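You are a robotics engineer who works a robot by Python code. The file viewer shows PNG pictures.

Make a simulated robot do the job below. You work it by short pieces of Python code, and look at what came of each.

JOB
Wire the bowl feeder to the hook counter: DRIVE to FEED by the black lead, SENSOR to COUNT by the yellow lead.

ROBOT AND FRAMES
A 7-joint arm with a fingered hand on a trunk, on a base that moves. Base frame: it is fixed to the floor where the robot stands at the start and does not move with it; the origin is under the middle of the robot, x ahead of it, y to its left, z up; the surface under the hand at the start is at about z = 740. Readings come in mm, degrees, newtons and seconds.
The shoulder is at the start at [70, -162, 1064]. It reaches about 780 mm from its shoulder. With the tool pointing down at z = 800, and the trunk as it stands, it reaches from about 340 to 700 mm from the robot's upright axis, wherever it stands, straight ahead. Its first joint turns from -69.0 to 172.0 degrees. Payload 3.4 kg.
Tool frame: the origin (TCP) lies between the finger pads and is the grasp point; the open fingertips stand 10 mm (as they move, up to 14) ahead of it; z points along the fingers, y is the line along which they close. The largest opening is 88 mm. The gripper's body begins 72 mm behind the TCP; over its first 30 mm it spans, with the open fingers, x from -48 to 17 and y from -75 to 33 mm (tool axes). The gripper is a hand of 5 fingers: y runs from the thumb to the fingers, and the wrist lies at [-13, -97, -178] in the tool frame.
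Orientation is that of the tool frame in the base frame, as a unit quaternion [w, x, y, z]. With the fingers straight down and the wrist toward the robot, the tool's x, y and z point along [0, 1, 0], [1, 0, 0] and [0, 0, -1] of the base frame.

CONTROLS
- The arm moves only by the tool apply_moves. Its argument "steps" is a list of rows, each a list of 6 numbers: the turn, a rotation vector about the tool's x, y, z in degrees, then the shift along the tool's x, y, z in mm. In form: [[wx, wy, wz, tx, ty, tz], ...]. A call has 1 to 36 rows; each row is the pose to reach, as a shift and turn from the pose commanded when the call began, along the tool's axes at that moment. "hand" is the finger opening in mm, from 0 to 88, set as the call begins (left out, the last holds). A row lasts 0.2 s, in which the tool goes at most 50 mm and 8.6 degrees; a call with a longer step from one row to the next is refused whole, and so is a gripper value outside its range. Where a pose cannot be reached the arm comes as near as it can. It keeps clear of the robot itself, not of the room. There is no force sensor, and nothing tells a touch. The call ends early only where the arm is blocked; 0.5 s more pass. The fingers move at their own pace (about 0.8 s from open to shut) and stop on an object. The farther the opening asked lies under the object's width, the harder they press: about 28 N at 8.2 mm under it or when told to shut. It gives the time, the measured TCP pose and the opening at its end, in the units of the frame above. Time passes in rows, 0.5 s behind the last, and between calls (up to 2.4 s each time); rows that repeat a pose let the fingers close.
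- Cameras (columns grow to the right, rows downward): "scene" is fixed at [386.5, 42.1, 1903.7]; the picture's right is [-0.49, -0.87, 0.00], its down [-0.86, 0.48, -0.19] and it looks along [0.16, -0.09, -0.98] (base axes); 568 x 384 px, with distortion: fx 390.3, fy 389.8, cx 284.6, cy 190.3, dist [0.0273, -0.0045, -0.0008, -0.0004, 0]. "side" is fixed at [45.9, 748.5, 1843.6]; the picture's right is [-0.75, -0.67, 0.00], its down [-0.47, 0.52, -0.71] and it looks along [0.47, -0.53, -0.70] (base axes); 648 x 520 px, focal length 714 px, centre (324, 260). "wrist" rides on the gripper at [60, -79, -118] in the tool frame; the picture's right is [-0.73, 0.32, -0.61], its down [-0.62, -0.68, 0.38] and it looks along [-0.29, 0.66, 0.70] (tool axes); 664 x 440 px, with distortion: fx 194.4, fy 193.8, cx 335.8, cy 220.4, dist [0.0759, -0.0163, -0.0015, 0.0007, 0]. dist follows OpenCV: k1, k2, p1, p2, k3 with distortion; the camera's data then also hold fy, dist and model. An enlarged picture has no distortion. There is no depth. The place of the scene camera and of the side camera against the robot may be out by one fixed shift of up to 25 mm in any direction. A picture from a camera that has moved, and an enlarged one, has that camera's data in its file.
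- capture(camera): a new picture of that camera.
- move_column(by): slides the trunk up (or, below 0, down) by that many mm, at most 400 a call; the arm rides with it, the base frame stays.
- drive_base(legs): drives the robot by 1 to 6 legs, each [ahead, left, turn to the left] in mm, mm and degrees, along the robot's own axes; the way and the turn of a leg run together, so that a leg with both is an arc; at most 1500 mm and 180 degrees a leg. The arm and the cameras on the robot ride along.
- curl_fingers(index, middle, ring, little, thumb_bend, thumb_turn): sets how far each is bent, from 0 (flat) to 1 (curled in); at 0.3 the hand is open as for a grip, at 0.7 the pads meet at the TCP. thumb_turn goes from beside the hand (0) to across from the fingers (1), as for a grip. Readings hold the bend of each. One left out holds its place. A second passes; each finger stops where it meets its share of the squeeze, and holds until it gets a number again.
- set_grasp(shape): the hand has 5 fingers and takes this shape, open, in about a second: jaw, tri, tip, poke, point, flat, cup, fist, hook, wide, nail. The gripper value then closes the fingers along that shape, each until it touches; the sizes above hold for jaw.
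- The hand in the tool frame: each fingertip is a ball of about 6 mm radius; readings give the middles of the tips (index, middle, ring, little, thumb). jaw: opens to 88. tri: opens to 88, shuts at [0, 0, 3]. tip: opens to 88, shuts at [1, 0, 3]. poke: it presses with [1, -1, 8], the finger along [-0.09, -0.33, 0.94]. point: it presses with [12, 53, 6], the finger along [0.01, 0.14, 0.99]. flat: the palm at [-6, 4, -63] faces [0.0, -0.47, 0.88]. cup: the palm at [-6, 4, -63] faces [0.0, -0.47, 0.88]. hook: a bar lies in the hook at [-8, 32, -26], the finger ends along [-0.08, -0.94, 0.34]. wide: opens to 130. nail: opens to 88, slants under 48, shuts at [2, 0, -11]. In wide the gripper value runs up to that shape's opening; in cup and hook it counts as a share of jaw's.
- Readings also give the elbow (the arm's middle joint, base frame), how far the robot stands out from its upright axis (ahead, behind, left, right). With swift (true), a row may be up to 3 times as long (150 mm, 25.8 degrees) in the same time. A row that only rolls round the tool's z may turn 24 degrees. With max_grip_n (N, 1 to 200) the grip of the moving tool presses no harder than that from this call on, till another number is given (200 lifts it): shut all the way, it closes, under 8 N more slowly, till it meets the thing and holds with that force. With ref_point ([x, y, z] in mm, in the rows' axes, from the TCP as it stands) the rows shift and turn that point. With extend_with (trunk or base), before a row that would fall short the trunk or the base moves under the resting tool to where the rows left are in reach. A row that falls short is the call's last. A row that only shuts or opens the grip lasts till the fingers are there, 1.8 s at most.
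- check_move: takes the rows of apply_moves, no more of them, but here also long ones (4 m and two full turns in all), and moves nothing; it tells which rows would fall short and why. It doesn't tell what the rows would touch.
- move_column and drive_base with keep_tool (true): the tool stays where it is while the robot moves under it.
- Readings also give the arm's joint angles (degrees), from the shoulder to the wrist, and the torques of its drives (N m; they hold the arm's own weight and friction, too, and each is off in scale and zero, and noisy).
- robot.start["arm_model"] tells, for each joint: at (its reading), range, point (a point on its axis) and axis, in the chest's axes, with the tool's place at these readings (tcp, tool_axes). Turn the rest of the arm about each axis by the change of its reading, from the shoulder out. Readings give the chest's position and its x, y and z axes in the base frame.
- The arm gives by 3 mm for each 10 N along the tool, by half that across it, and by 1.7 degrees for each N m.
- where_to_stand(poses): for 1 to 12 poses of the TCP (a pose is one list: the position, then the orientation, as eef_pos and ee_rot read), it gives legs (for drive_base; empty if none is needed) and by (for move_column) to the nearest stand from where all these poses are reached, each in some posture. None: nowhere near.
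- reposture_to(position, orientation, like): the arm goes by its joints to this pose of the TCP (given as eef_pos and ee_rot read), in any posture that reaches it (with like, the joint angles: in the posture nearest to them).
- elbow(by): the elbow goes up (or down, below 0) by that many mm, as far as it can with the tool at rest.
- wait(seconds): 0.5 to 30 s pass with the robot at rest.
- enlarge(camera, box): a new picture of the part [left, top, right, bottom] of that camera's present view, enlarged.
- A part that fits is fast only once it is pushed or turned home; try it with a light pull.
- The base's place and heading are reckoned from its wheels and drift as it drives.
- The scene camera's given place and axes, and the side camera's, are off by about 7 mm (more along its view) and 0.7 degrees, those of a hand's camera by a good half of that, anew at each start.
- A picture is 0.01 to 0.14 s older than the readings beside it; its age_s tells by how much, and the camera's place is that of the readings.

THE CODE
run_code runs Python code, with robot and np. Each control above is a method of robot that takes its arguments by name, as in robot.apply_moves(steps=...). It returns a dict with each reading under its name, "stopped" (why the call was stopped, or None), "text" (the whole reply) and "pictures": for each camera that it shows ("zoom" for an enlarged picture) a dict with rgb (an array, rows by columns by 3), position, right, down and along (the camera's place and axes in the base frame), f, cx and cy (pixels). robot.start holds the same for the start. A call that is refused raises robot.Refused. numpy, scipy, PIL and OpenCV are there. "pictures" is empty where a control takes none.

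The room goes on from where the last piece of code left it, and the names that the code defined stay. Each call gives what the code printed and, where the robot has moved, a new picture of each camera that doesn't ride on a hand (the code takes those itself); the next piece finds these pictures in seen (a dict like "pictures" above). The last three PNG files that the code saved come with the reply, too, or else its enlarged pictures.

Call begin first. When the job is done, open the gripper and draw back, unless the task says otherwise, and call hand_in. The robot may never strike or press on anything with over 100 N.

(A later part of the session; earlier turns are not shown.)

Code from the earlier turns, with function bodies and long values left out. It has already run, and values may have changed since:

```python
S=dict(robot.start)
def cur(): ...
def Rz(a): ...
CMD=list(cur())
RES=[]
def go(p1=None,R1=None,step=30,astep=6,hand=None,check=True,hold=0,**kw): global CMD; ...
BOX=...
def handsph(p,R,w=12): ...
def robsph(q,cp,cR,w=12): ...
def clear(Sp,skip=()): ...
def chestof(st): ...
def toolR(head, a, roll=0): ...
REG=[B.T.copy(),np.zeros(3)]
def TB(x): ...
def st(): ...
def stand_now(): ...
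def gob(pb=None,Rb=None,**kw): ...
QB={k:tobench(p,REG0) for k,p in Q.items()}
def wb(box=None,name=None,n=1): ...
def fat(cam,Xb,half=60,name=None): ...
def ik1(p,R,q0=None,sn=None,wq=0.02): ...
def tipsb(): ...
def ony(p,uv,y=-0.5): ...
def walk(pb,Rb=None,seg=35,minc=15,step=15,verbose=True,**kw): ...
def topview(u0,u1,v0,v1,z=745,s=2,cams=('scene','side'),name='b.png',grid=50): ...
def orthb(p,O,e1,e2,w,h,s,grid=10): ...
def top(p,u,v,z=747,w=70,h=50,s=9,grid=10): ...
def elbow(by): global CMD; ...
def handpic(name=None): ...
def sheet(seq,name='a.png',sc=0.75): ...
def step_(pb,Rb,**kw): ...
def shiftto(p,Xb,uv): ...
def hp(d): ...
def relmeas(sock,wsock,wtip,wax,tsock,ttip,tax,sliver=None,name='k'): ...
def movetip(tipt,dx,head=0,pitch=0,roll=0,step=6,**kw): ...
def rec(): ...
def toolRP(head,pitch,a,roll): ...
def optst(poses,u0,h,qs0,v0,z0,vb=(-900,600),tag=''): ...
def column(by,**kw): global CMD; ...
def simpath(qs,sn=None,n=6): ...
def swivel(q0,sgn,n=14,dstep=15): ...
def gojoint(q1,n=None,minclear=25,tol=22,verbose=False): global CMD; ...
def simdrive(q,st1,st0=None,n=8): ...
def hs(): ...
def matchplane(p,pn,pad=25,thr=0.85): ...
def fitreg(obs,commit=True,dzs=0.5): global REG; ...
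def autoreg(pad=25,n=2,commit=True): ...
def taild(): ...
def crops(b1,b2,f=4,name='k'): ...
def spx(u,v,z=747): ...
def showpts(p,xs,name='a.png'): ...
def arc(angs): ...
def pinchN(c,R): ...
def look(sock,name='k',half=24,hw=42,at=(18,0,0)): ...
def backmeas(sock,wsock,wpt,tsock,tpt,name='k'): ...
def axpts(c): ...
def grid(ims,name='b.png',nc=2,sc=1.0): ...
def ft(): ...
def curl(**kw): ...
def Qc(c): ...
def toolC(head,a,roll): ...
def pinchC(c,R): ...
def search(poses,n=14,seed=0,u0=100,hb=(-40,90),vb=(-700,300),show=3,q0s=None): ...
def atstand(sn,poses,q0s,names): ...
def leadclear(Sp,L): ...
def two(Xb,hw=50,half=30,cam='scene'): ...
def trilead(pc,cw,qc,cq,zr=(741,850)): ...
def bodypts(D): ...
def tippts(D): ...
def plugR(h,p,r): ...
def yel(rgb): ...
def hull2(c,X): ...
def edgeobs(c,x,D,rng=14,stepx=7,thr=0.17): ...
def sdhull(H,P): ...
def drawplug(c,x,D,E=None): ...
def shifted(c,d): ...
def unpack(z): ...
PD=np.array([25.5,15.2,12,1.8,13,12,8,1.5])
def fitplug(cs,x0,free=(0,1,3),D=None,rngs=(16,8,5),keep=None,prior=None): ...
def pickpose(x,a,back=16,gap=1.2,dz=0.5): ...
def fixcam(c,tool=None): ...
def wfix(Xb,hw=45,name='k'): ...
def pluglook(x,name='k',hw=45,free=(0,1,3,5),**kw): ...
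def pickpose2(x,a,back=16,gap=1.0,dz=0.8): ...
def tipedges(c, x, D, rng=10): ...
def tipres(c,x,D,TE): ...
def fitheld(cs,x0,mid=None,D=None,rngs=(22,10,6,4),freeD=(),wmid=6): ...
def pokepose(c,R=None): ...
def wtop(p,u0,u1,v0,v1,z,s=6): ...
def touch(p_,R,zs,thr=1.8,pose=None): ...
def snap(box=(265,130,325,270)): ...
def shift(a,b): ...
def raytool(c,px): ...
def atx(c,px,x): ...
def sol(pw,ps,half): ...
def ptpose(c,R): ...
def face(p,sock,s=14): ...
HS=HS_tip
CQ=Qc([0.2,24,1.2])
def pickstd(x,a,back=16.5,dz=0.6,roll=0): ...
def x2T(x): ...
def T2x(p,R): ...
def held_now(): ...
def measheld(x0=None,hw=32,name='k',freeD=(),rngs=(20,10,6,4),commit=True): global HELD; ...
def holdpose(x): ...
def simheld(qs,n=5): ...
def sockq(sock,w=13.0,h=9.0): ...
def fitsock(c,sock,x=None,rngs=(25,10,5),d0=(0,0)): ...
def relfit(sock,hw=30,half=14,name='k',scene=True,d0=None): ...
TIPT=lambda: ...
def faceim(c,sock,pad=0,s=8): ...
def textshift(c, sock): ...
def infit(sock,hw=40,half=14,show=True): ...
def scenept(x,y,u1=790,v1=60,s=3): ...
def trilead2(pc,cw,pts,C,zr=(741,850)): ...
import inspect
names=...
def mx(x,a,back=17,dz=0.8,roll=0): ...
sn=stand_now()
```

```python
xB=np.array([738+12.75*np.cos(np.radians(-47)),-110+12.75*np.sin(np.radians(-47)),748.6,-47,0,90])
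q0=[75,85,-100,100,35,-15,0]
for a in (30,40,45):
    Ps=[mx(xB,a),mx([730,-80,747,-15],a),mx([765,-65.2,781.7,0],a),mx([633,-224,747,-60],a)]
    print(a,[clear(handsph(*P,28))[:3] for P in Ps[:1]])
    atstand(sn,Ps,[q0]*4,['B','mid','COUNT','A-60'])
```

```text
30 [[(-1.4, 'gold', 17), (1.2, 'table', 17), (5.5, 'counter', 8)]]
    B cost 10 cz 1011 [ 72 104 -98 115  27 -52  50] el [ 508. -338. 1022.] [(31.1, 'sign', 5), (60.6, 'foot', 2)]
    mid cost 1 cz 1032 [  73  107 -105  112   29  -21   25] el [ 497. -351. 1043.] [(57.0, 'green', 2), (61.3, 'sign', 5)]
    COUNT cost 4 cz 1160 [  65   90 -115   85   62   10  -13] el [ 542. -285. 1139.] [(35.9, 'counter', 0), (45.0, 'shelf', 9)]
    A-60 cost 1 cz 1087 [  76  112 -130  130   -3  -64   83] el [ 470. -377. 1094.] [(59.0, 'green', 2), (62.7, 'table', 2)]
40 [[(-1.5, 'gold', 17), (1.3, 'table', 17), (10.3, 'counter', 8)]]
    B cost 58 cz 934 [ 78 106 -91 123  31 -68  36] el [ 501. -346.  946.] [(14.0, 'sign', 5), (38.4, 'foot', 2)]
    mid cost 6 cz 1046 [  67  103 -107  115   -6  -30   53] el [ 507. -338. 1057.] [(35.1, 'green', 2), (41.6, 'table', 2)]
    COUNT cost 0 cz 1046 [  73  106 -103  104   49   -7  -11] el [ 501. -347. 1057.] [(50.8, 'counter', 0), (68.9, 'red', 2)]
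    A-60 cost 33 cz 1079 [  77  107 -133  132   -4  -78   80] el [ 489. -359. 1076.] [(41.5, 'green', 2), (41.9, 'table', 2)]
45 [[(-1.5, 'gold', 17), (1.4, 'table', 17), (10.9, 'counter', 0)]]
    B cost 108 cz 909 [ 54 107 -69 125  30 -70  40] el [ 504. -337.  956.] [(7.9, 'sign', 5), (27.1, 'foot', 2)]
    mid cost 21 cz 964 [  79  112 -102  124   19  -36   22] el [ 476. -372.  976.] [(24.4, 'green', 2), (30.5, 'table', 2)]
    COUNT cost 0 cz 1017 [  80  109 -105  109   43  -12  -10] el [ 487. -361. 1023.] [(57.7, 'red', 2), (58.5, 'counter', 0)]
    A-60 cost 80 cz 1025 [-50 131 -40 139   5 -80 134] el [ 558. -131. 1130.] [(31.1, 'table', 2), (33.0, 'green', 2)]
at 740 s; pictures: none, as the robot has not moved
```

```python
Pm=mx([620,-330,930,-25],30)
for cz in (1230,1130,1040):
    s4=[*sn[:3],cz];q,t=ik1(*Pm,q0=np.array([75,100,-105,112,30,-25,25.]),sn=s4);print(cz,t)
qa,t=ik1(np.array([620,-330,920.]),toolR(20,25,55));print(t)
qb,t=ik1(*Pm,q0=np.array([75,100,-105,112,30,-25,25.]))
simpath([qa,qb],n=14)
for k in np.linspace(0,1,8):
    q=qa+(qb-qa)*k;Sp,tc,tR=robsph(q,*chestof(sn),30);print(np.round(q).astype(int),np.round(tc),clear(Sp)[:2])
```

```text
1230 q [  54  133 -128  114   85   26  -38] err 0.0 elbow [ 388. -411. 1330.] wrist [ 490. -386. 1089.] arm [(179.5, 'shelf', 0), (191.7, 'straightener', 2)] hand [(128.9, 'shelf', 13), (156.7, 'sign2', 13)]
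1130 q [  -2  134 -111  121   92   63  -22] err 0.0 elbow [ 473. -270. 1324.] wrist [ 490. -386. 1089.] arm [(179.5, 'shelf', 0), (191.7, 'straightener', 2)] hand [(128.9, 'shelf', 13), (156.7, 'sign2', 13)]
1040 q [111 147 -72 116  94 -81 -49] err 21.7 elbow [ 313. -439.  960.] wrist [ 522. -375. 1106.] arm [(112.1, 'straightener', 15), (150.8, 'shelf', 0)] hand [(102.6, 'shelf', 13), (131.6, 'sign2', 13)]
q [ -17  109  -99   93 -104  -53  -13] err 0.0 elbow [ 534. -281. 1305.] wrist [ 563. -427. 1089.] arm [(123.5, 'tree', 2), (153.5, 'shelf', 2)] hand [(144.7, 'tray', 2), (147.2, 'straightener', 11)]
[ -17  109  -99   93 -104  -52  -13] (35.9, 'shelf', 27) [ 620. -330.  920.]
[  54  133 -127  114   85   26  -38] (76.6, 'tree', 17) [ 604. -322.  934.]
[ -17  109  -99   93 -104  -53  -13] [ 620. -330.  920.] [(123.5, 'tree', 27), (137.5, 'tray', 0)]
[  -7  113 -103   96  -77  -42  -17] [ 688. -375.  944.] [(91.4, 'tree', 0), (149.0, 'tray', 0)]
[   3  116 -108   99  -50  -30  -20] [ 702. -435.  966.] [(75.4, 'tree', 17), (170.4, 'tray', 0)]
[  14  120 -112  102  -23  -19  -24] [ 668. -477.  964.] [(103.4, 'tree', 17), (168.9, 'baubles', 2)]
[  24  123 -116  105    4   -8  -27] [ 617. -474.  942.] [(147.6, 'straightener', 2), (153.5, 'tree', 17)]
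[  34  126 -120  108   31    4  -31] [ 581. -427.  918.] [(121.6, 'straightener', 2), (154.2, 'table', 0)]
[  44  130 -124  111   58   15  -35] [ 578. -364.  915.] [(132.0, 'straightener', 0), (157.3, 'table', 0)]
[  54  133 -128  114   85   26  -38] [ 604. -322.  934.] [(128.9, 'shelf', 13), (156.7, 'sign2', 13)]
at 740 s; pictures: none, as the robot has not moved
```

```python
walk([660,-290,880]);walk([620,-330,900])
Pm=mx([620,-330,880,-25],30)
qb,t=ik1(*Pm,q0=np.array([70,105,-115,105,60,10,-10.]));print(t);simpath([qb],n=14)
gojoint(qb,verbose=True)
```

```text
tcp [ 660.3 -289.4  880.4] res [ 0.4  0.6  0.4 -0.  -0.1 -0.1] w 29.8 J [ -18  106  -87   88 -108  -42   -7] elbow [ 543. -285. 1282.] cz 1230.1 | arm [(84.0, 'tree', 2), (108.2, 'shelf', 2)] hand [(86.7, 'tray', 0), (110.8, 'silver', 0)]
tcp [ 618.8 -329.7  899.3] res [-1.2  0.4 -0.7  0.  -0.  -0.1] w 29.8 J [ -19  106  -98   92 -102  -52  -15] elbow [ 541. -287. 1288.] cz 1230.1 | arm [(124.1, 'tree', 2), (155.7, 'shelf', 2)] hand [(119.7, 'tray', 0), (130.0, 'straightener', 11)]
q [  39  114 -133  109  100   50  -42] err 0.0 elbow [ 475. -362. 1300.] wrist [ 490. -386. 1039.] arm [(141.7, 'straightener', 2), (187.8, 'shelf', 0)] hand [(128.1, 'tray', 0), (128.6, 'straightener', 18)]
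[  39  113 -133  108   99   49  -41] (40.3, 'straightener', 0) [ 604. -322.  884.]
None [ -13  107 -101   94  -79  -41  -18] dev [-1  1  0  1  0 -1  0]
None [  -7  109 -106   96  -57  -31  -21] dev [-1 -1  0  0  0 -1  0]
None [  -1  109 -109   98  -35  -20  -24] dev [ 0  0  0  0 -1 -1  1]
None [   5  110 -113  100  -13   -9  -26] dev [ 0  0  0  0 -2  0  2]
None [  12  111 -117  102    8    3  -27] dev [  1   0  -1   0 -14  -1  14]
None [  19  112 -121  103   15   12  -19] dev [0 0 0 0 0 0 0]
None [  24  112 -124  105   36   21  -25] dev [ 1  0 -1  0 -1  0  1]
None [  30  113 -128  106   57   31  -30] dev [ 1  0 -1  0 -1  0  0]
None [  35  113 -131  107   78   40  -36] dev [-2  0  1  0  0  1  0]
None [  39  114 -133  109  100   50  -42] dev [-2 -1  0  0  1  2  0]
tcp [ 607.4 -324.   880.2] res  w 29.8 J [  38  113 -133  109  100   51  -42] elbow [ 482. -361. 1297.] cz 1228.6 | arm [(139.1, 'straightener', 2), (188.3, 'shelf', 0)] hand [(123.3, 'tray', 0), (125.8, 'straightener', 18)]
at 755 s; pictures: scene, side
```

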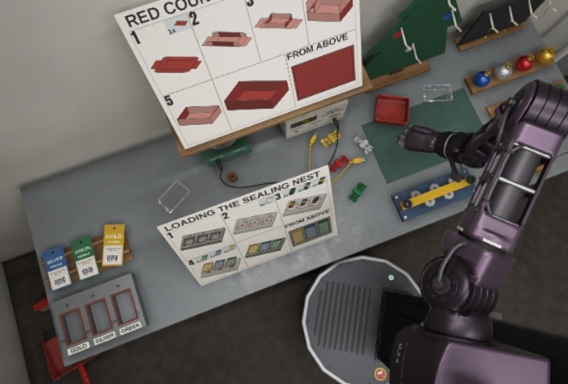

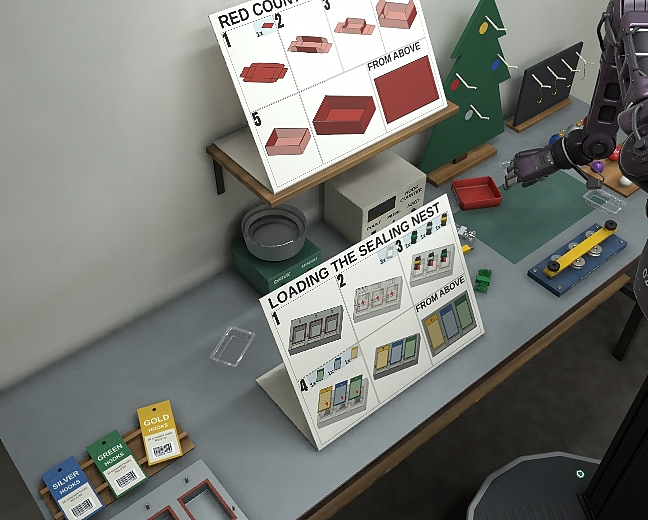

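```python
sn=stand_now();s4=[*sn[:3],1060]
Pm=mx([640,-290,850,-25],30)
q,t=ik1(*Pm,q0=np.array([72,108,-108,115,35,-25,25.]),sn=s4,wq=0.1);print(t)
simpath([q],n=12)
Sp=robsph(q,*chestof(sn),30);print(np.round(Sp[1]))
for cz in (1230,1150,1060): print(clear(robsph(q,*chestof([*sn[:3],cz]),30)[0])[:3])
```

```text
q [  57  146 -106  124   35    3   18] err 0.3 elbow [ 329. -421. 1184.] wrist [ 510. -346. 1009.] arm [(111.8, 'straightener', 2), (162.3, 'shelf', 0)] hand [(97.2, 'silver', 0), (97.9, 'tray', 17)]
[  57  145 -105  123   34    2   17] (71.4, 'shelf', 8) [ 624. -282. 1022.]
[ 624. -282. 1022.]
[(71.4, 'shelf', 8), (92.6, 'sign2', 8), (145.2, 'tree', 11)]
[(88.8, 'shelf', 13), (114.4, 'sign2', 13), (145.2, 'tree', 11)]
[(97.4, 'silver', 0), (99.2, 'tray', 17), (102.4, 'table', 17)]
at 755 s; pictures: none, as the robot has not moved
```

```python
Pm=mx([650,-270,850,-25],30)
q,t=ik1(*Pm,q0=np.array([75,108,-108,115,35,-25,25.]),sn=s4,wq=0.3);print(t)
simpath([q],n=12)
gojoint(q,verbose=True)
column(-165)
```

```text
q [  58  143 -103  125   32   -2   22] err 0.5 elbow [ 342. -421. 1177.] wrist [ 520. -325. 1009.] arm [(111.4, 'straightener', 2), (146.5, 'shelf', 0)] hand [(95.9, 'silver', 17), (96.5, 'tray', 17)]
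[  58  143 -103  125   32   -2   21] (54.9, 'shelf', 8) [ 634. -262. 1022.]
None [  44  123 -123  114   78   34  -20] dev [-1  0  0  1  1  1 -1]
None [  51  133 -113  120   56   16    0] dev [ 0  0  0  0  1  0 -1]
None [  58  143 -103  125   32   -2   22] dev [  1   0   0   0  11   0 -11]
tcp [ 636.7 -262.9 1020.9] res  w 29.8 J [  59  144 -103  125   43   -3   11] elbow [ 342. -424. 1342.] cz 1228.1 | arm [(131.8, 'shelf', 0), (148.5, 'sign2', 0)] hand [(53.8, 'shelf', 8), (73.1, 'sign2', 8)]
tcp [ 637.3 -264.   856.1] res  w 29.8 J [  59  144 -103  125   40   -2   14] elbow [ 342. -425. 1179.] cz 1065.1 | arm [(115.6, 'straightener', 2), (144.4, 'shelf', 0)] hand [(98.0, 'tray', 17), (100.9, 'silver', 17)]
at 762 s; pictures: scene, side
```

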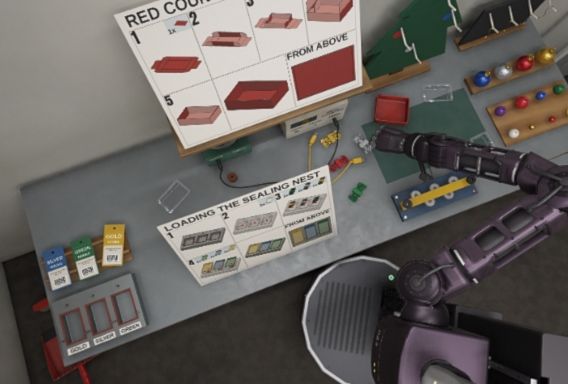

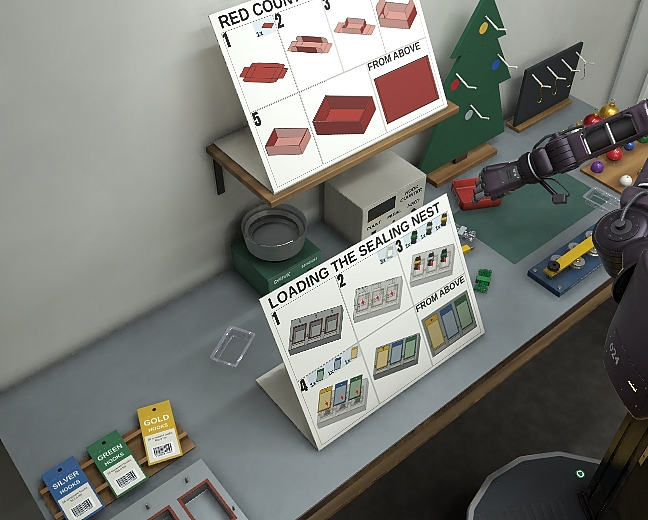

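```python
xh=xB.copy();xh[:3]+=[-25,-35,100];xh[3]=-35
Ph=mx(xh,30);q,t=ik1(*Ph,q0=np.array([68,118,-103,115,35,-25,25.]),wq=0.1);print(t);simpath([q],n=10)
gojoint(q)
xh=xB.copy();xh[:3]+=[-8,0,45];xh[3]=-42
Ph=mx(xh,30);print(ik1(*Ph)[1]);walk(*Ph)
wb(None,'w',1)
y,im=pluglook(xB,hw=40,free=(0,1,3));grid([im],'a.png',1)
```

```text
q [ 71 119 -93 123  37 -39  30] err 0.0 elbow [ 450. -391. 1105.] wrist [ 584. -187. 1008.] arm [(63.4, 'sign', 2), (81.8, 'shelf', 1)] hand [(87.4, 'sign', 23), (93.5, 'gold', 17)]
[ 70 119 -93 122  37 -38  29] (40.6, 'counter', 0) [ 707. -144.  852.]
tcp [ 709.6 -145.4  848.3] res  w 29.8 J [ 70 120 -93 123  36 -38  31] elbow [ 451. -394. 1105.] cz 1061.9 | arm [(68.2, 'sign', 2), (84.0, 'shelf', 1)] hand [(38.4, 'counter', 8), (88.8, 'gold', 17)]
q [  72  106 -101  117   24  -47   48] err 0.7 elbow [ 500. -347. 1075.] wrist [ 598. -136.  953.] arm [(25.3, 'sign', 5), (86.8, 'counter', 0)] hand [(39.1, 'gold', 17), (46.3, 'table', 17)]
tcp [ 725.1 -108.2  797.4] res [-0.2 -1.   0.2  0.2 -0.   0. ] w 29.8 J [  74  106 -102  118   24  -48   48] elbow [ 502. -350. 1073.] cz 1063.4 | arm [(23.9, 'sign', 5), (89.0, 'counter', 0)] hand [(17.1, 'counter', 8), (39.7, 'gold', 17)]
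plug [ 743.2 -117.2  748.6  -47.4    0.    90. ] tips in plug frame [-20.1  46.8 -13.9 -15.7  46.3  27.5]
at 766 s; pictures: scene, side, a.png
```

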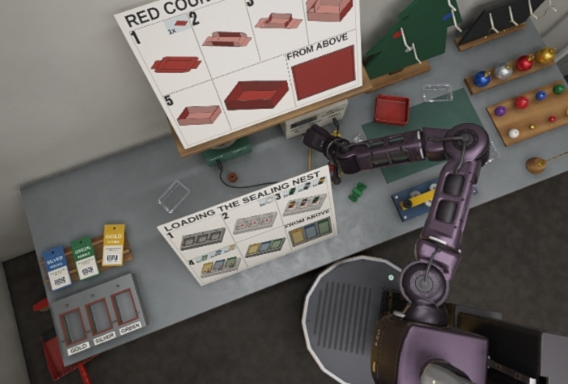

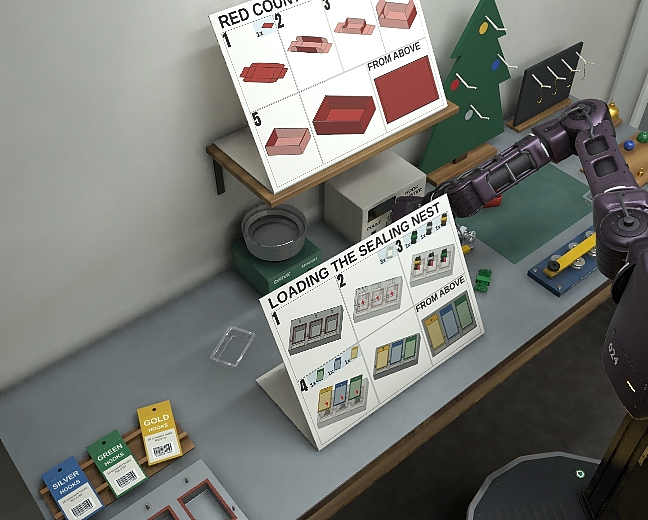

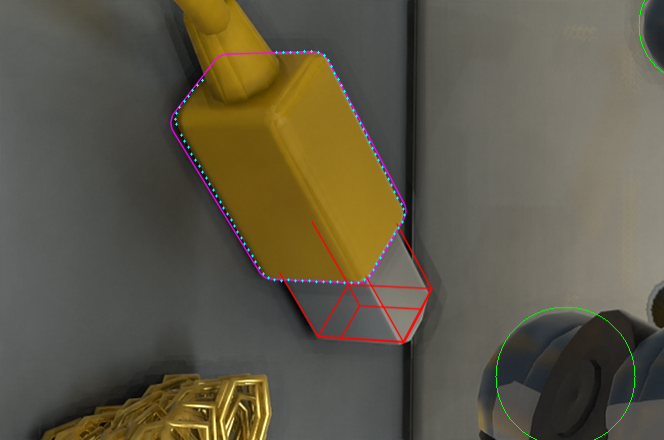

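```python
xB=y.copy();xg=xB.copy();xg[3]=-44
Pg=mx(xg,28,back=14,dz=1.2);print(ik1(*Pg)[1],clear(handsph(*Pg,24))[:4])
go(hand=24,hold=3,check=False)
walk(Pg[0]+[0,0,20],Pg[1],minc=12)
y,im=pluglook(xB,hw=45,free=(0,1,3));wb(None,'w',1);grid([im,QB['w']['rgb']] if 'w' in QB else [im],'a.png',1)
```

```text
q [  73  100 -110  110   17  -44   59] err 0.1 elbow [ 517. -327. 1063.] wrist [ 608. -134.  911.] arm [(39.5, 'sign', 5), (67.3, 'foot', 2)] hand [(1.9, 'table', 17), (3.1, 'gold', 17)] [(-1.2, 'gold', 17), (1.6, 'table', 17), (7.2, 'counter', 8), (38.4, 'red', 18)]
tcp [ 731.9 -107.4  772.8] res [-0.6 -0.6  0.2 -0.1  0.  -0.2] w 23.0 J [  74  103 -106  114   21  -46   54] elbow [ 513. -338. 1067.] cz 1063.4 | arm [(32.1, 'sign', 5), (73.4, 'counter', 0)] hand [(7.4, 'counter', 8), (15.8, 'gold', 17)]
plug [ 742.3 -116.9  748.6  -48.8    0.    90. ] tips in plug frame [-14.4  22.3 -17.2 -10.5  20.8  20.8]
at 768 s; pictures: scene, side, a.png
```

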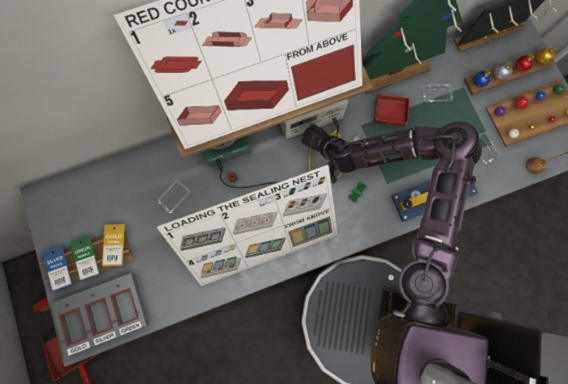

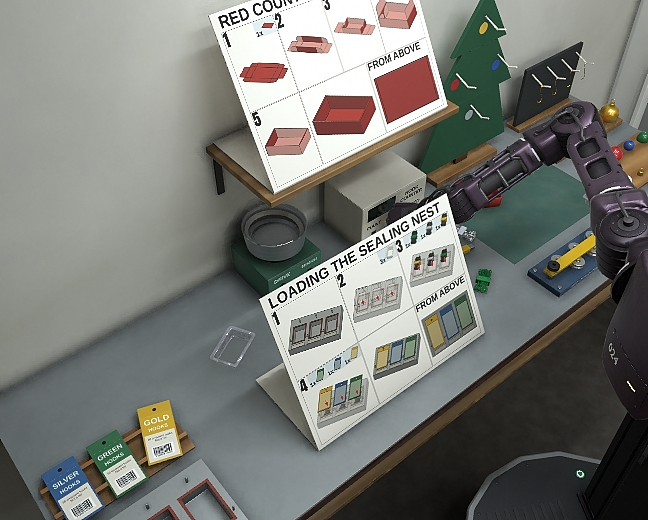

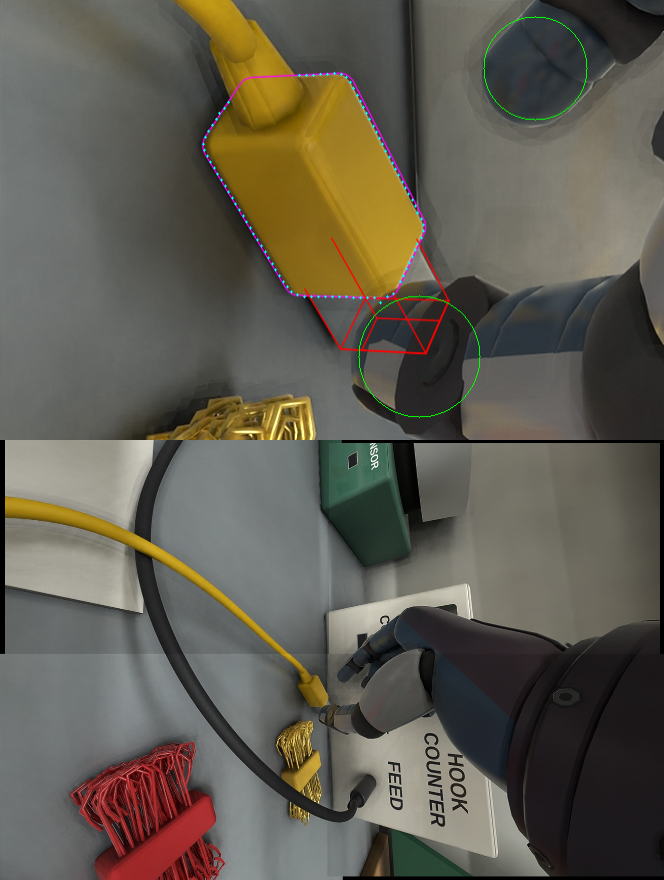

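```python
xB=y.copy();Rp=plugR(*xB[3:])
def tipsin(x): return (tipsb()[[0,4]]-x[:3])@plugR(*x[3:])
m=tipsin(xB).mean(0);d=Rp@(np.array([-13.5,1.2,0])-m);print(d)
p0=TB(CMD[0]);R0=REG[0]@CMD[1]
gob(p0+d*[1,1,.5],R0,step=8);gob(p0+d,R0,step=5,hold=1);print(np.round(tipsin(xB),1),np.round(RES[-1],1))
go(hand=0,max_grip_n=12,hold=6,check=False);print(np.round(tipsin(xB),1),S['gripper'] if 'gripper' in S else '')
st();y,im=pluglook(xB,hw=45,free=(0,1,3));grid([im],'a.png',1)
```

```text
[  0.68   1.96 -20.34]
[[-15.5   2.4 -19.2]
 [-11.5   0.8  18.8]] [-0.2 -0.3  0.6 -0.  -0.  -0. ]
[[-18.1  -1.3  -8.4]
 [-12.6   2.    9.6]] 
tcp [ 732.7 -105.9  752.5] res [-0.3 -0.9  0.2 -0.  -0.  -0. ] w 6.2 J [  73  100 -109  112   17  -45   60] elbow [ 520. -328. 1063.] cz 1063.4 | arm [(36.6, 'sign', 5), (67.4, 'foot', 2)] hand [(3.4, 'table', 17), (5.2, 'gold', 17)]
plug [ 741.  -115.7  748.6  -42.1    0.    90. ] tips in plug frame [-15.3  -1.3 -10.4 -11.9   2.    8.1]
at 773 s; pictures: scene, side, a.png
```

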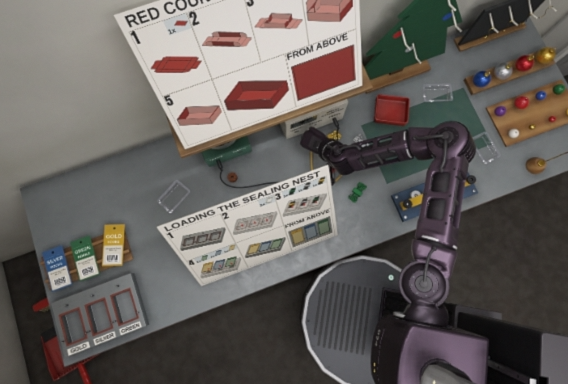

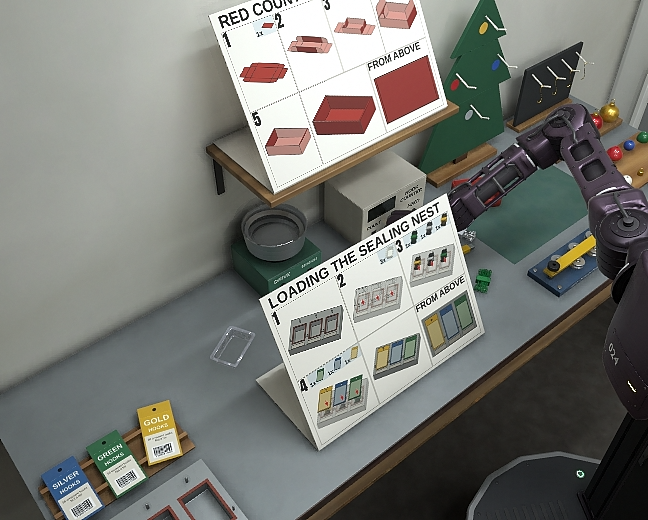

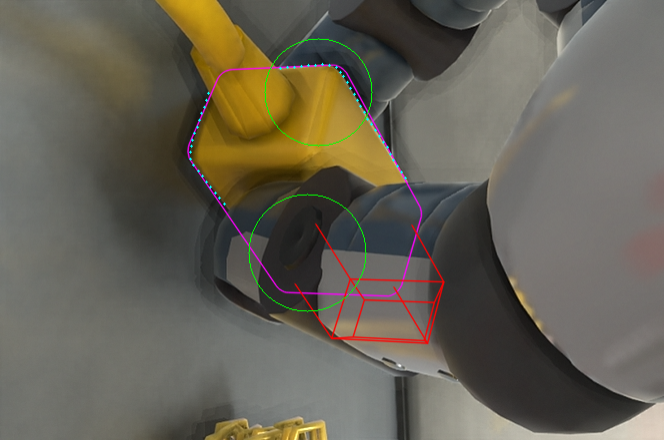

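```python
xB=y.copy();tp,tR=TB(cur()[0]),REG[0]@cur()[1];HELD=(tR.T@(xB[:3]-tp),tR.T@plugR(*xB[3:]))
p0=TB(CMD[0]);R0=REG[0]@CMD[1];gob(p0+[0,0,8],R0,step=5)
xt=np.array([730,-68,756.6,-8,0,90]);P=holdpose(xt);print(ik1(*P)[1]);walk(*P,step=8)
y,im=pluglook(held_now(),hw=45,free=(0,1,3,4));wb(None,'w',1);grid([im,QB['w']['rgb']],'a.png',1)
```

```text
q [ 56 102 -95 106  21 -11  34] err 0.0 elbow [ 516. -327. 1082.] wrist [ 629. -156.  919.] arm [(66.0, 'counter', 0), (66.0, 'sign', 5)] hand [(9.8, 'table', 17), (38.7, 'gold', 18)]
tcp [718.2 -64.3 758.4] res [ 0.6  0.1 -2.1 -0.2  0.2  0. ] w 6.7 J [ 60 102 -98 107  24 -13  30] elbow [ 518. -331. 1078.] cz 1063.4 | arm [(65.5, 'counter', 0), (65.7, 'sign', 5)] hand [(9.3, 'table', 17), (27.2, 'counter', 11)]
plug [729.6 -73.4 754.5 -33.8   7.9  89.7] tips in plug frame [-19.7   1.4  -8.1 -12.2   1.2   8.3]
at 777 s; pictures: scene, side, a.png
```

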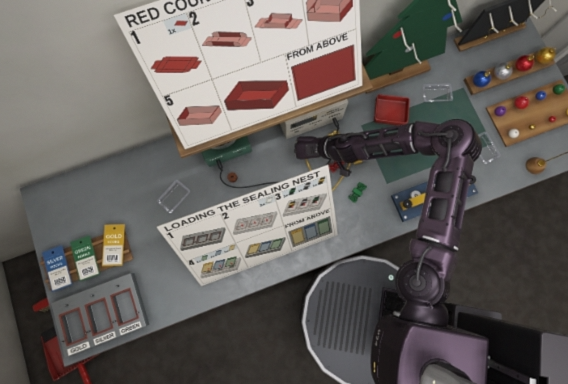

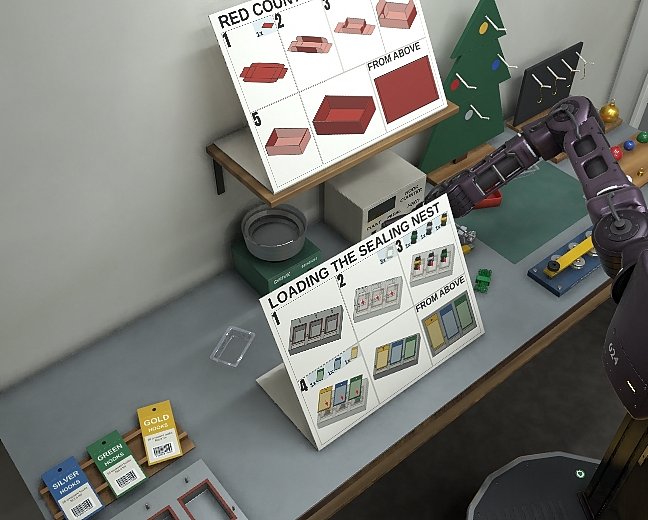

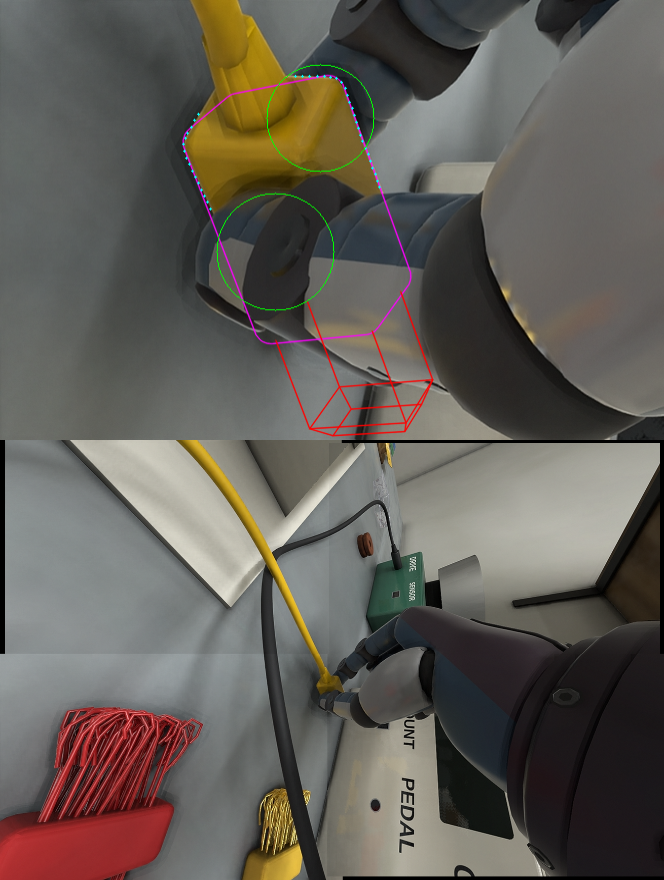

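```python
q1=fat('scene',[730,-68,756],25,'t1')
p0=TB(CMD[0]);R0=REG[0]@CMD[1];print(tipsb()[[0,4]])
dz=749.6-tipsb()[[0,4]][:,2].mean();gob(p0+[0,0,dz],R0,step=4,hold=1);print(np.round(tipsb()[[0,4]],1))
go(hand=30,hold=6,check=False)
p0=TB(CMD[0]);gob(p0+[0,0,25],R0,step=8)
y,im=pluglook(np.array([730,-70,748.6,-15,0,90]),hw=45,free=(0,1,3),rngs=(30,16,8,5));grid([q1['rgb'],im],'a.png',1)
```

```text
[[717.75 -55.71 753.1 ]
 [714.72 -73.51 754.02]]
[[717.7 -55.3 749.6]
 [716.  -73.1 750.4]]
plug [730.7 -68.9 748.6 -14.4   0.   90. ] tips in plug frame [-14.7  30.2 -21.9 -11.1  28.1  21.5]
at 781 s; pictures: scene, side, a.png
```

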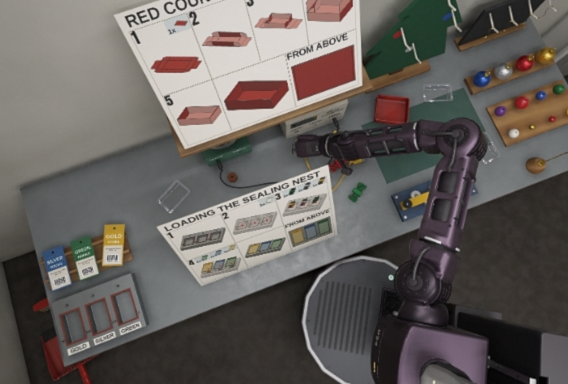

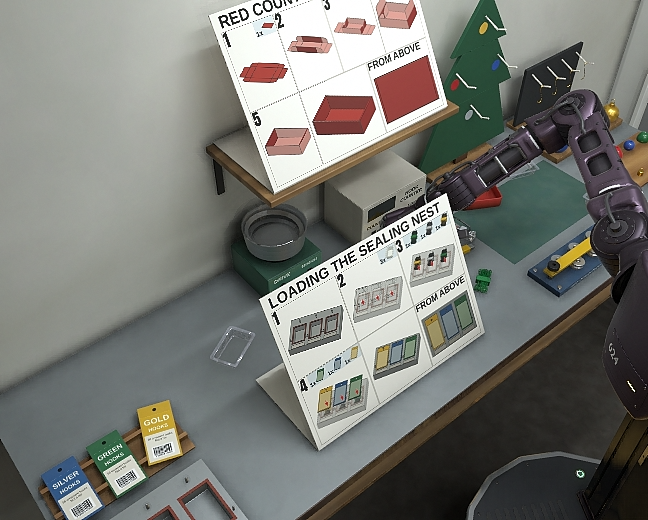

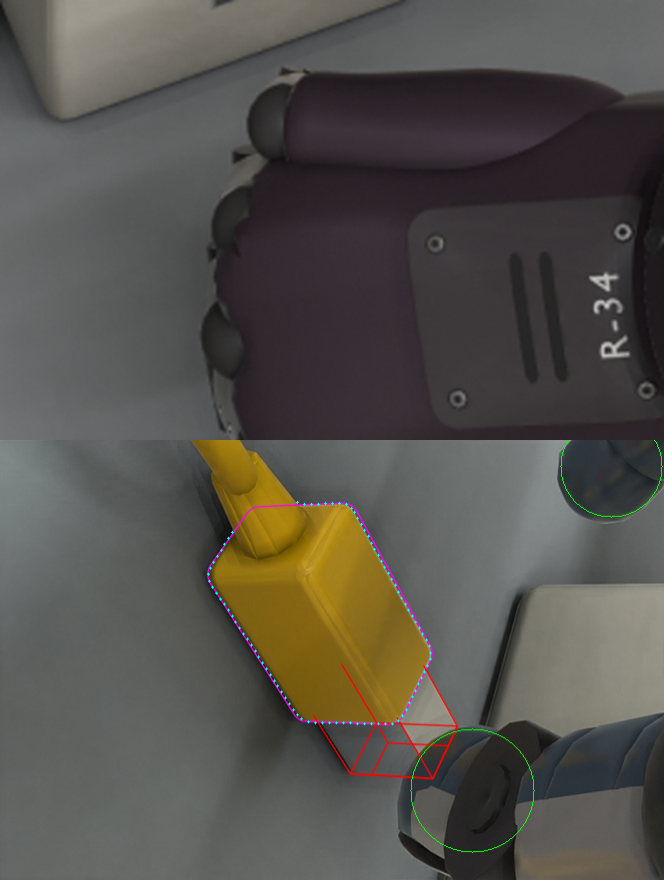

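```python
xB=y.copy();Rp=plugR(*xB[3:])
go(hand=40,hold=4,check=False)
def tipto(i,x,loc,**kw):
    d=plugR(*x[3:])@(np.array(loc,float)-tipsin(x)[i]);gob(TB(CMD[0])+d,REG[0]@CMD[1],**kw)
tipto(0,xB,[-10,22,-16],step=8);tipto(0,xB,[-10,3,-15],step=6,hold=1);print(np.round(tipsin(xB),1))
p0=TB(CMD[0]);R0=REG[0]@CMD[1]
gob(p0+Rp@[0,0,2.5],R0,step=3)
gob(p0+Rp@[0,12,18],R0,step=3,hold=1)
a_=wfix(xB[:3]+[-8,-8,0],50,'k')
gob(p0+Rp@[0,30,16],R0,step=8)
b_=wfix(xB[:3]+[-8,-8,0],50,'k2');grid([a_['rgb'],b_['rgb']],'a.png',1);st()
```

```text
[[-10.4   4.7 -16.8]
 [ -6.4   3.2  36.4]]
tcp [714.9 -92.1 785.1] res [ 0.3 -0.6 -1.1 -0.2  0.   0. ] w 38.0 J [ 52 109 -90 110  29  -9  27] elbow [ 501. -346. 1108.] cz 1063.4 | arm [(73.3, 'counter', 0), (79.4, 'sign', 5)] hand [(29.0, 'gold', 17), (30.7, 'counter', 11)]
at 788 s; pictures: scene, side, a.png
```

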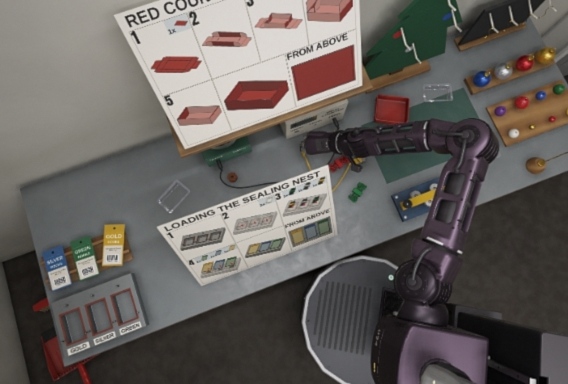

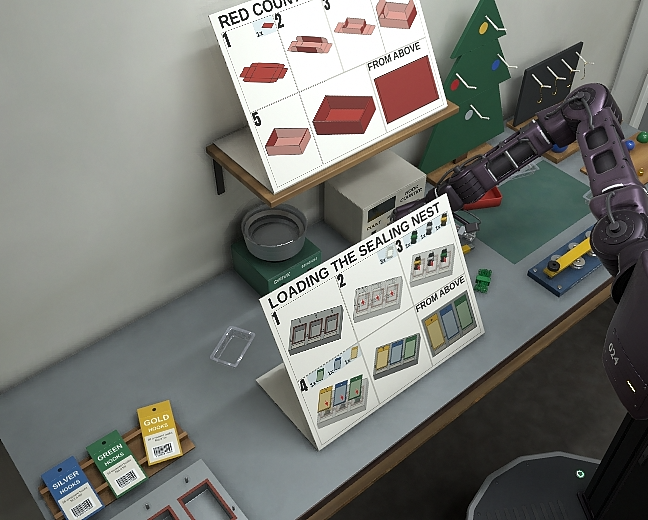

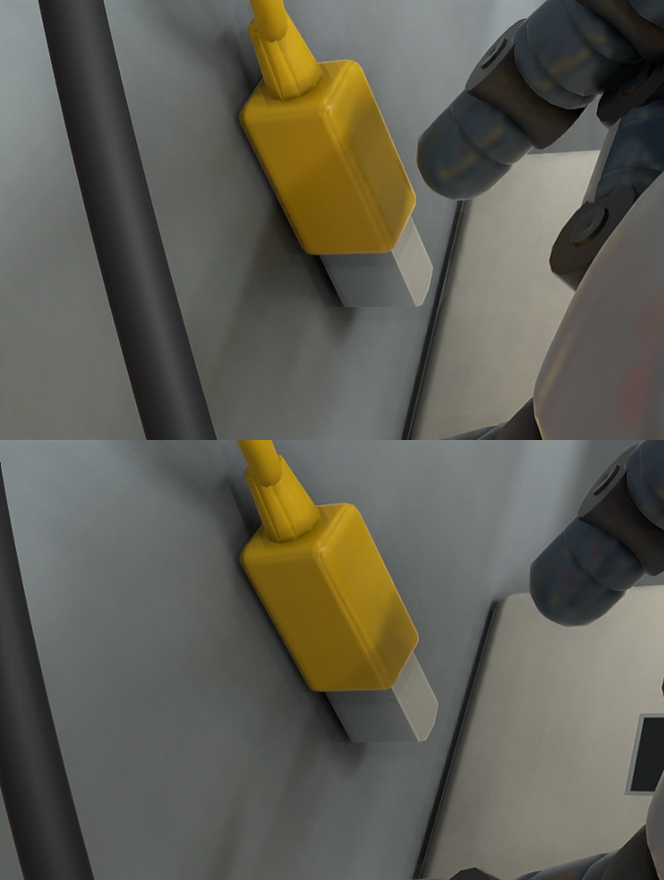

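```python
xB,im=pluglook(xB,hw=45,free=(0,1,3),rngs=(30,16,8,5));Rp=plugR(*xB[3:])
tipto(0,xB,[-10,22,-17],step=8);tipto(0,xB,[-10,4,-16],step=6,hold=1);tipto(0,xB,[-10,0.5,-15],step=3,hold=1);t0=tipsin(xB);print(np.round(t0,1),np.round(RES[-1],1))
p0=TB(CMD[0]);R0=REG[0]@CMD[1];ims=[]
for lat,h in [(-12,0.7),(-8,5.5),(-1,10.5),(6,12.5)]:
    gob(p0+Rp@[0,h-t0[0,1],lat-t0[0,2]],R0,step=3,check=False);print(np.round(tipsin(xB)[0],1));ims.append(wfix(xB[:3]+[-8,-8,0],50,'k')['rgb'])
grid(ims,'a.png',2,0.75)
```

```text
plug [729.2 -73.3 748.6 -15.1   0.   90. ] tips in plug frame [-9.6 33.6 -4.5 -5.1 32.3 48.6]
[[-10.4   1.2 -15.2]
 [ -5.8  -0.2  37.9]] [ 0.4  0.5 -0.4 -0.1 -0.   0.1]
[-10.7   0.2 -10.6]
[-9.9  6.5 -5.7]
[-9.5 10.5 -0.1]
[-11.8  11.8   6.7]
at 795 s; pictures: scene, side, a.png
```

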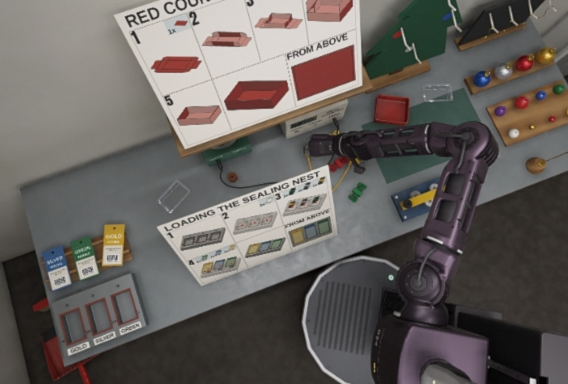

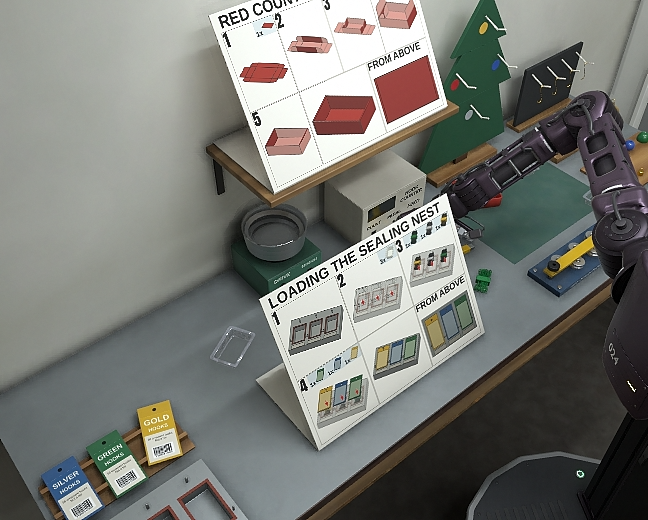

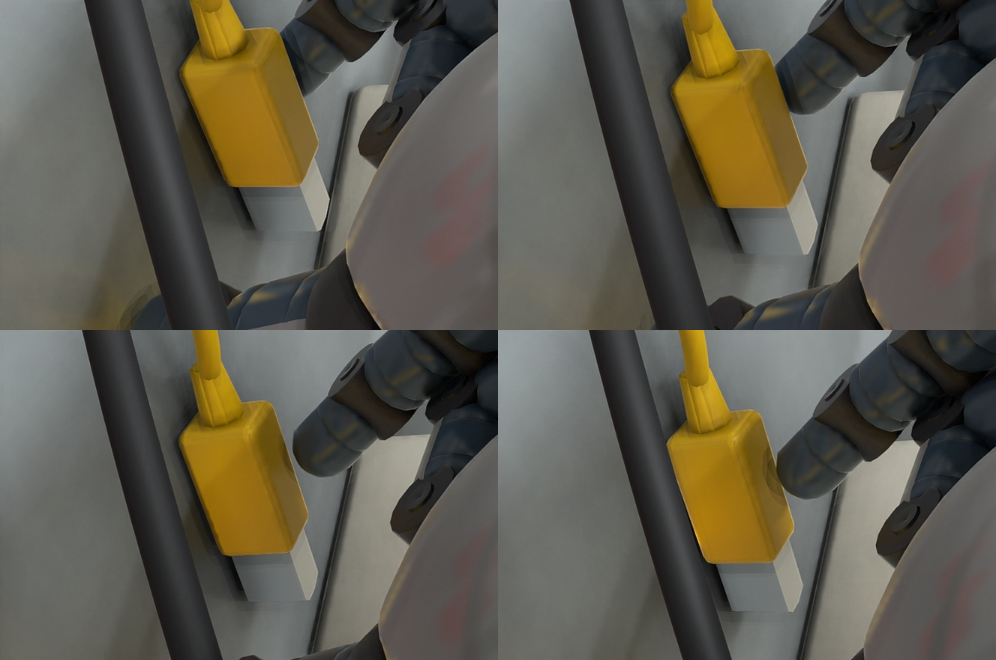

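```python
p0=TB(CMD[0]);R0=REG[0]@CMD[1];gob(p0+[0,12,12],R0,step=6)
x0=xB.copy();x0[:3]+=Rp@[0,0,10]
xB,im=pluglook(x0,hw=45,free=(0,1,3),rngs=(40,20,8,5));Rp=plugR(*xB[3:])
tipto(0,xB,[-11,18,-3.2],step=6,hold=1);t0=tipsin(xB);print(np.round(t0,1))
xB,im2=pluglook(xB,hw=45,free=(0,1,3));grid([im,im2],'a.png',1)
```

```text
plug [726.2 -87.  748.6 -25.1   0.   90. ] tips in plug frame [-17.5  24.2 -16.4  -3.8  22.8  35.2]
[[-10.6  18.4  -1.1]
 [  3.1  16.9  50.4]]
plug [726.8 -88.5 748.6 -24.1   0.   90. ] tips in plug frame [-11.7  18.4  -2.5   1.1  16.9  49.3]
at 797 s; pictures: scene, side, a.png
```

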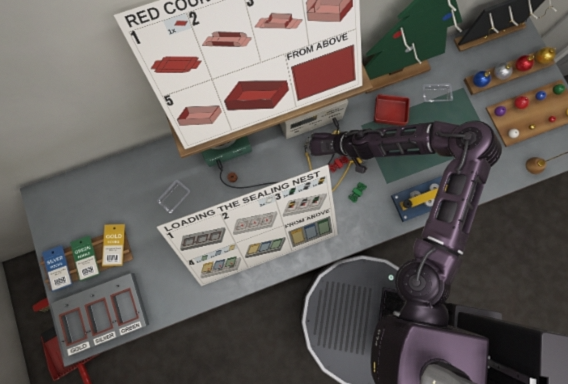

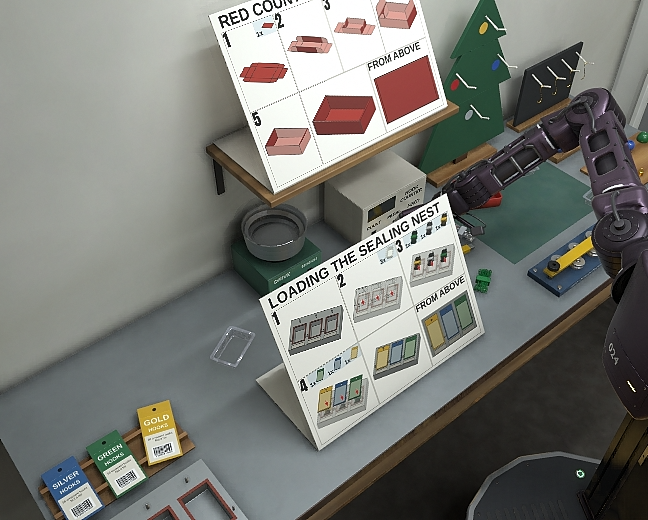

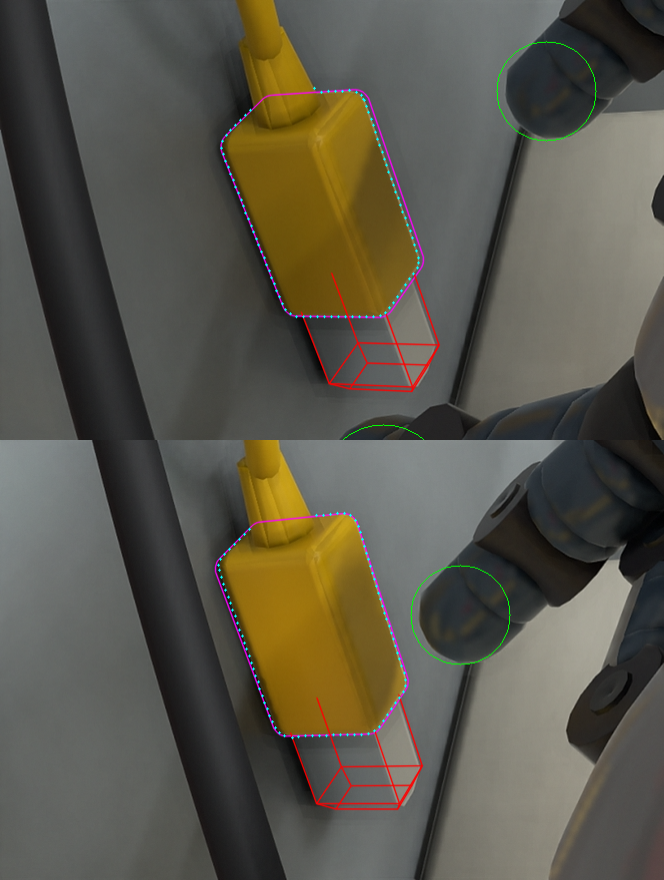

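```python
Rp=plugR(*xB[3:]);t0=tipsin(xB);p0=TB(CMD[0]);R0=REG[0]@CMD[1];ims=[]
for lat,h in [(-3.3,12.0),(-9,12.0),(-16,10.6),(-22,7.6)]:
    gob(p0+Rp@[0,h-t0[0,1],lat-t0[0,2]],R0,step=3,check=False);print(np.round(tipsin(xB)[0],1));ims.append(wfix(xB[:3]+[-8,8,0],50,'k')['rgb'])
grid(ims,'a.png',2,0.75)
```

```text
[-11.8  14.3  -4.8]
[-11.5  12.2 -12. ]
[-10.8  11.4 -17.9]
[-12.5   7.9 -24.7]
at 801 s; pictures: scene, side, a.png
```

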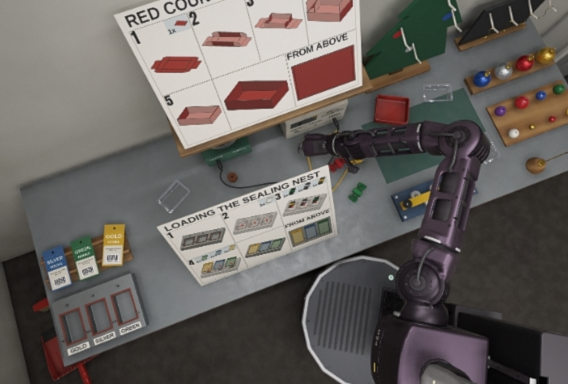

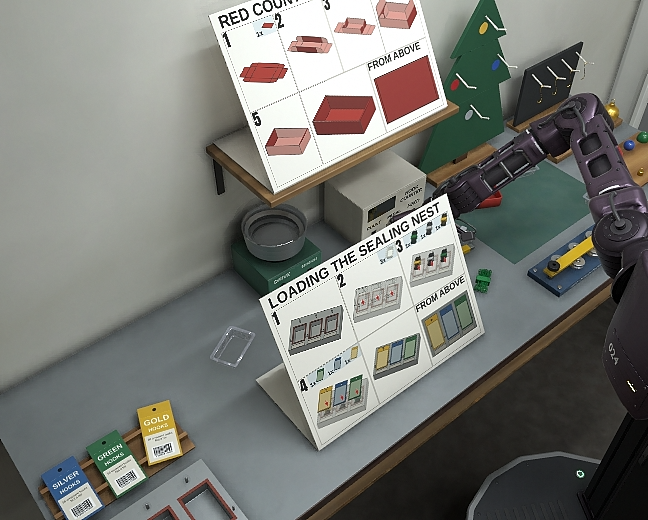

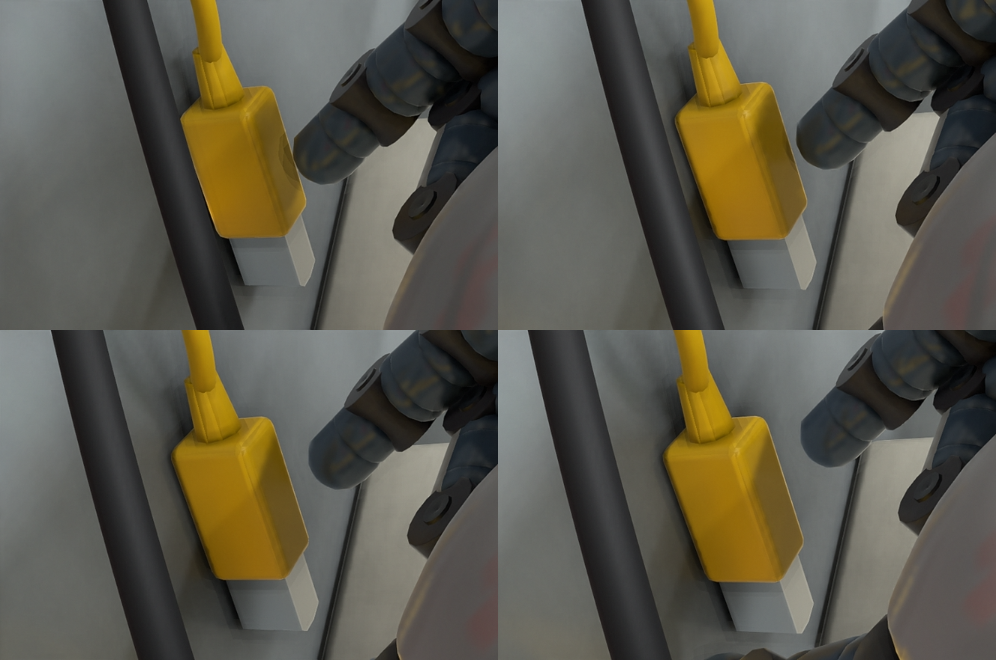

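```python
tipto(0,xB,[-11,19,-20],step=6);tipto(0,xB,[-11,18,-2.5],step=6,hold=1)
xB,im=pluglook(xB,hw=45,free=(0,1,3));Rp=plugR(*xB[3:]);ims=[]
tipto(0,xB,[-11,12.5,-2.5],step=3,hold=1);print(np.round(tipsin(xB)[0],1),np.round(RES[-1][:3],1));ims.append(wfix(xB[:3]+[-8,4,0],45,'k')['rgb'])
gob(TB(CMD[0])+[0,0,-2],REG[0]@CMD[1],step=3,hold=1);print(np.round(tipsin(xB)[0],1),np.round(RES[-1][:3],1));ims.append(wfix(xB[:3]+[-8,4,0],45,'k')['rgb'])
grid(ims,'a.png',1)
```

```text
plug [726.8 -85.9 748.6 -25.9   0.   90. ] tips in plug frame [-11.2  17.9   1.1   2.8  17.8  51.1]
[-8.9 12.3 -2.5] [ 0.3 -0.5 -0.7]
[-8.9 11.8 -2.8] [ 0.5 -0.3  0.9]
at 805 s; pictures: scene, side, a.png
```

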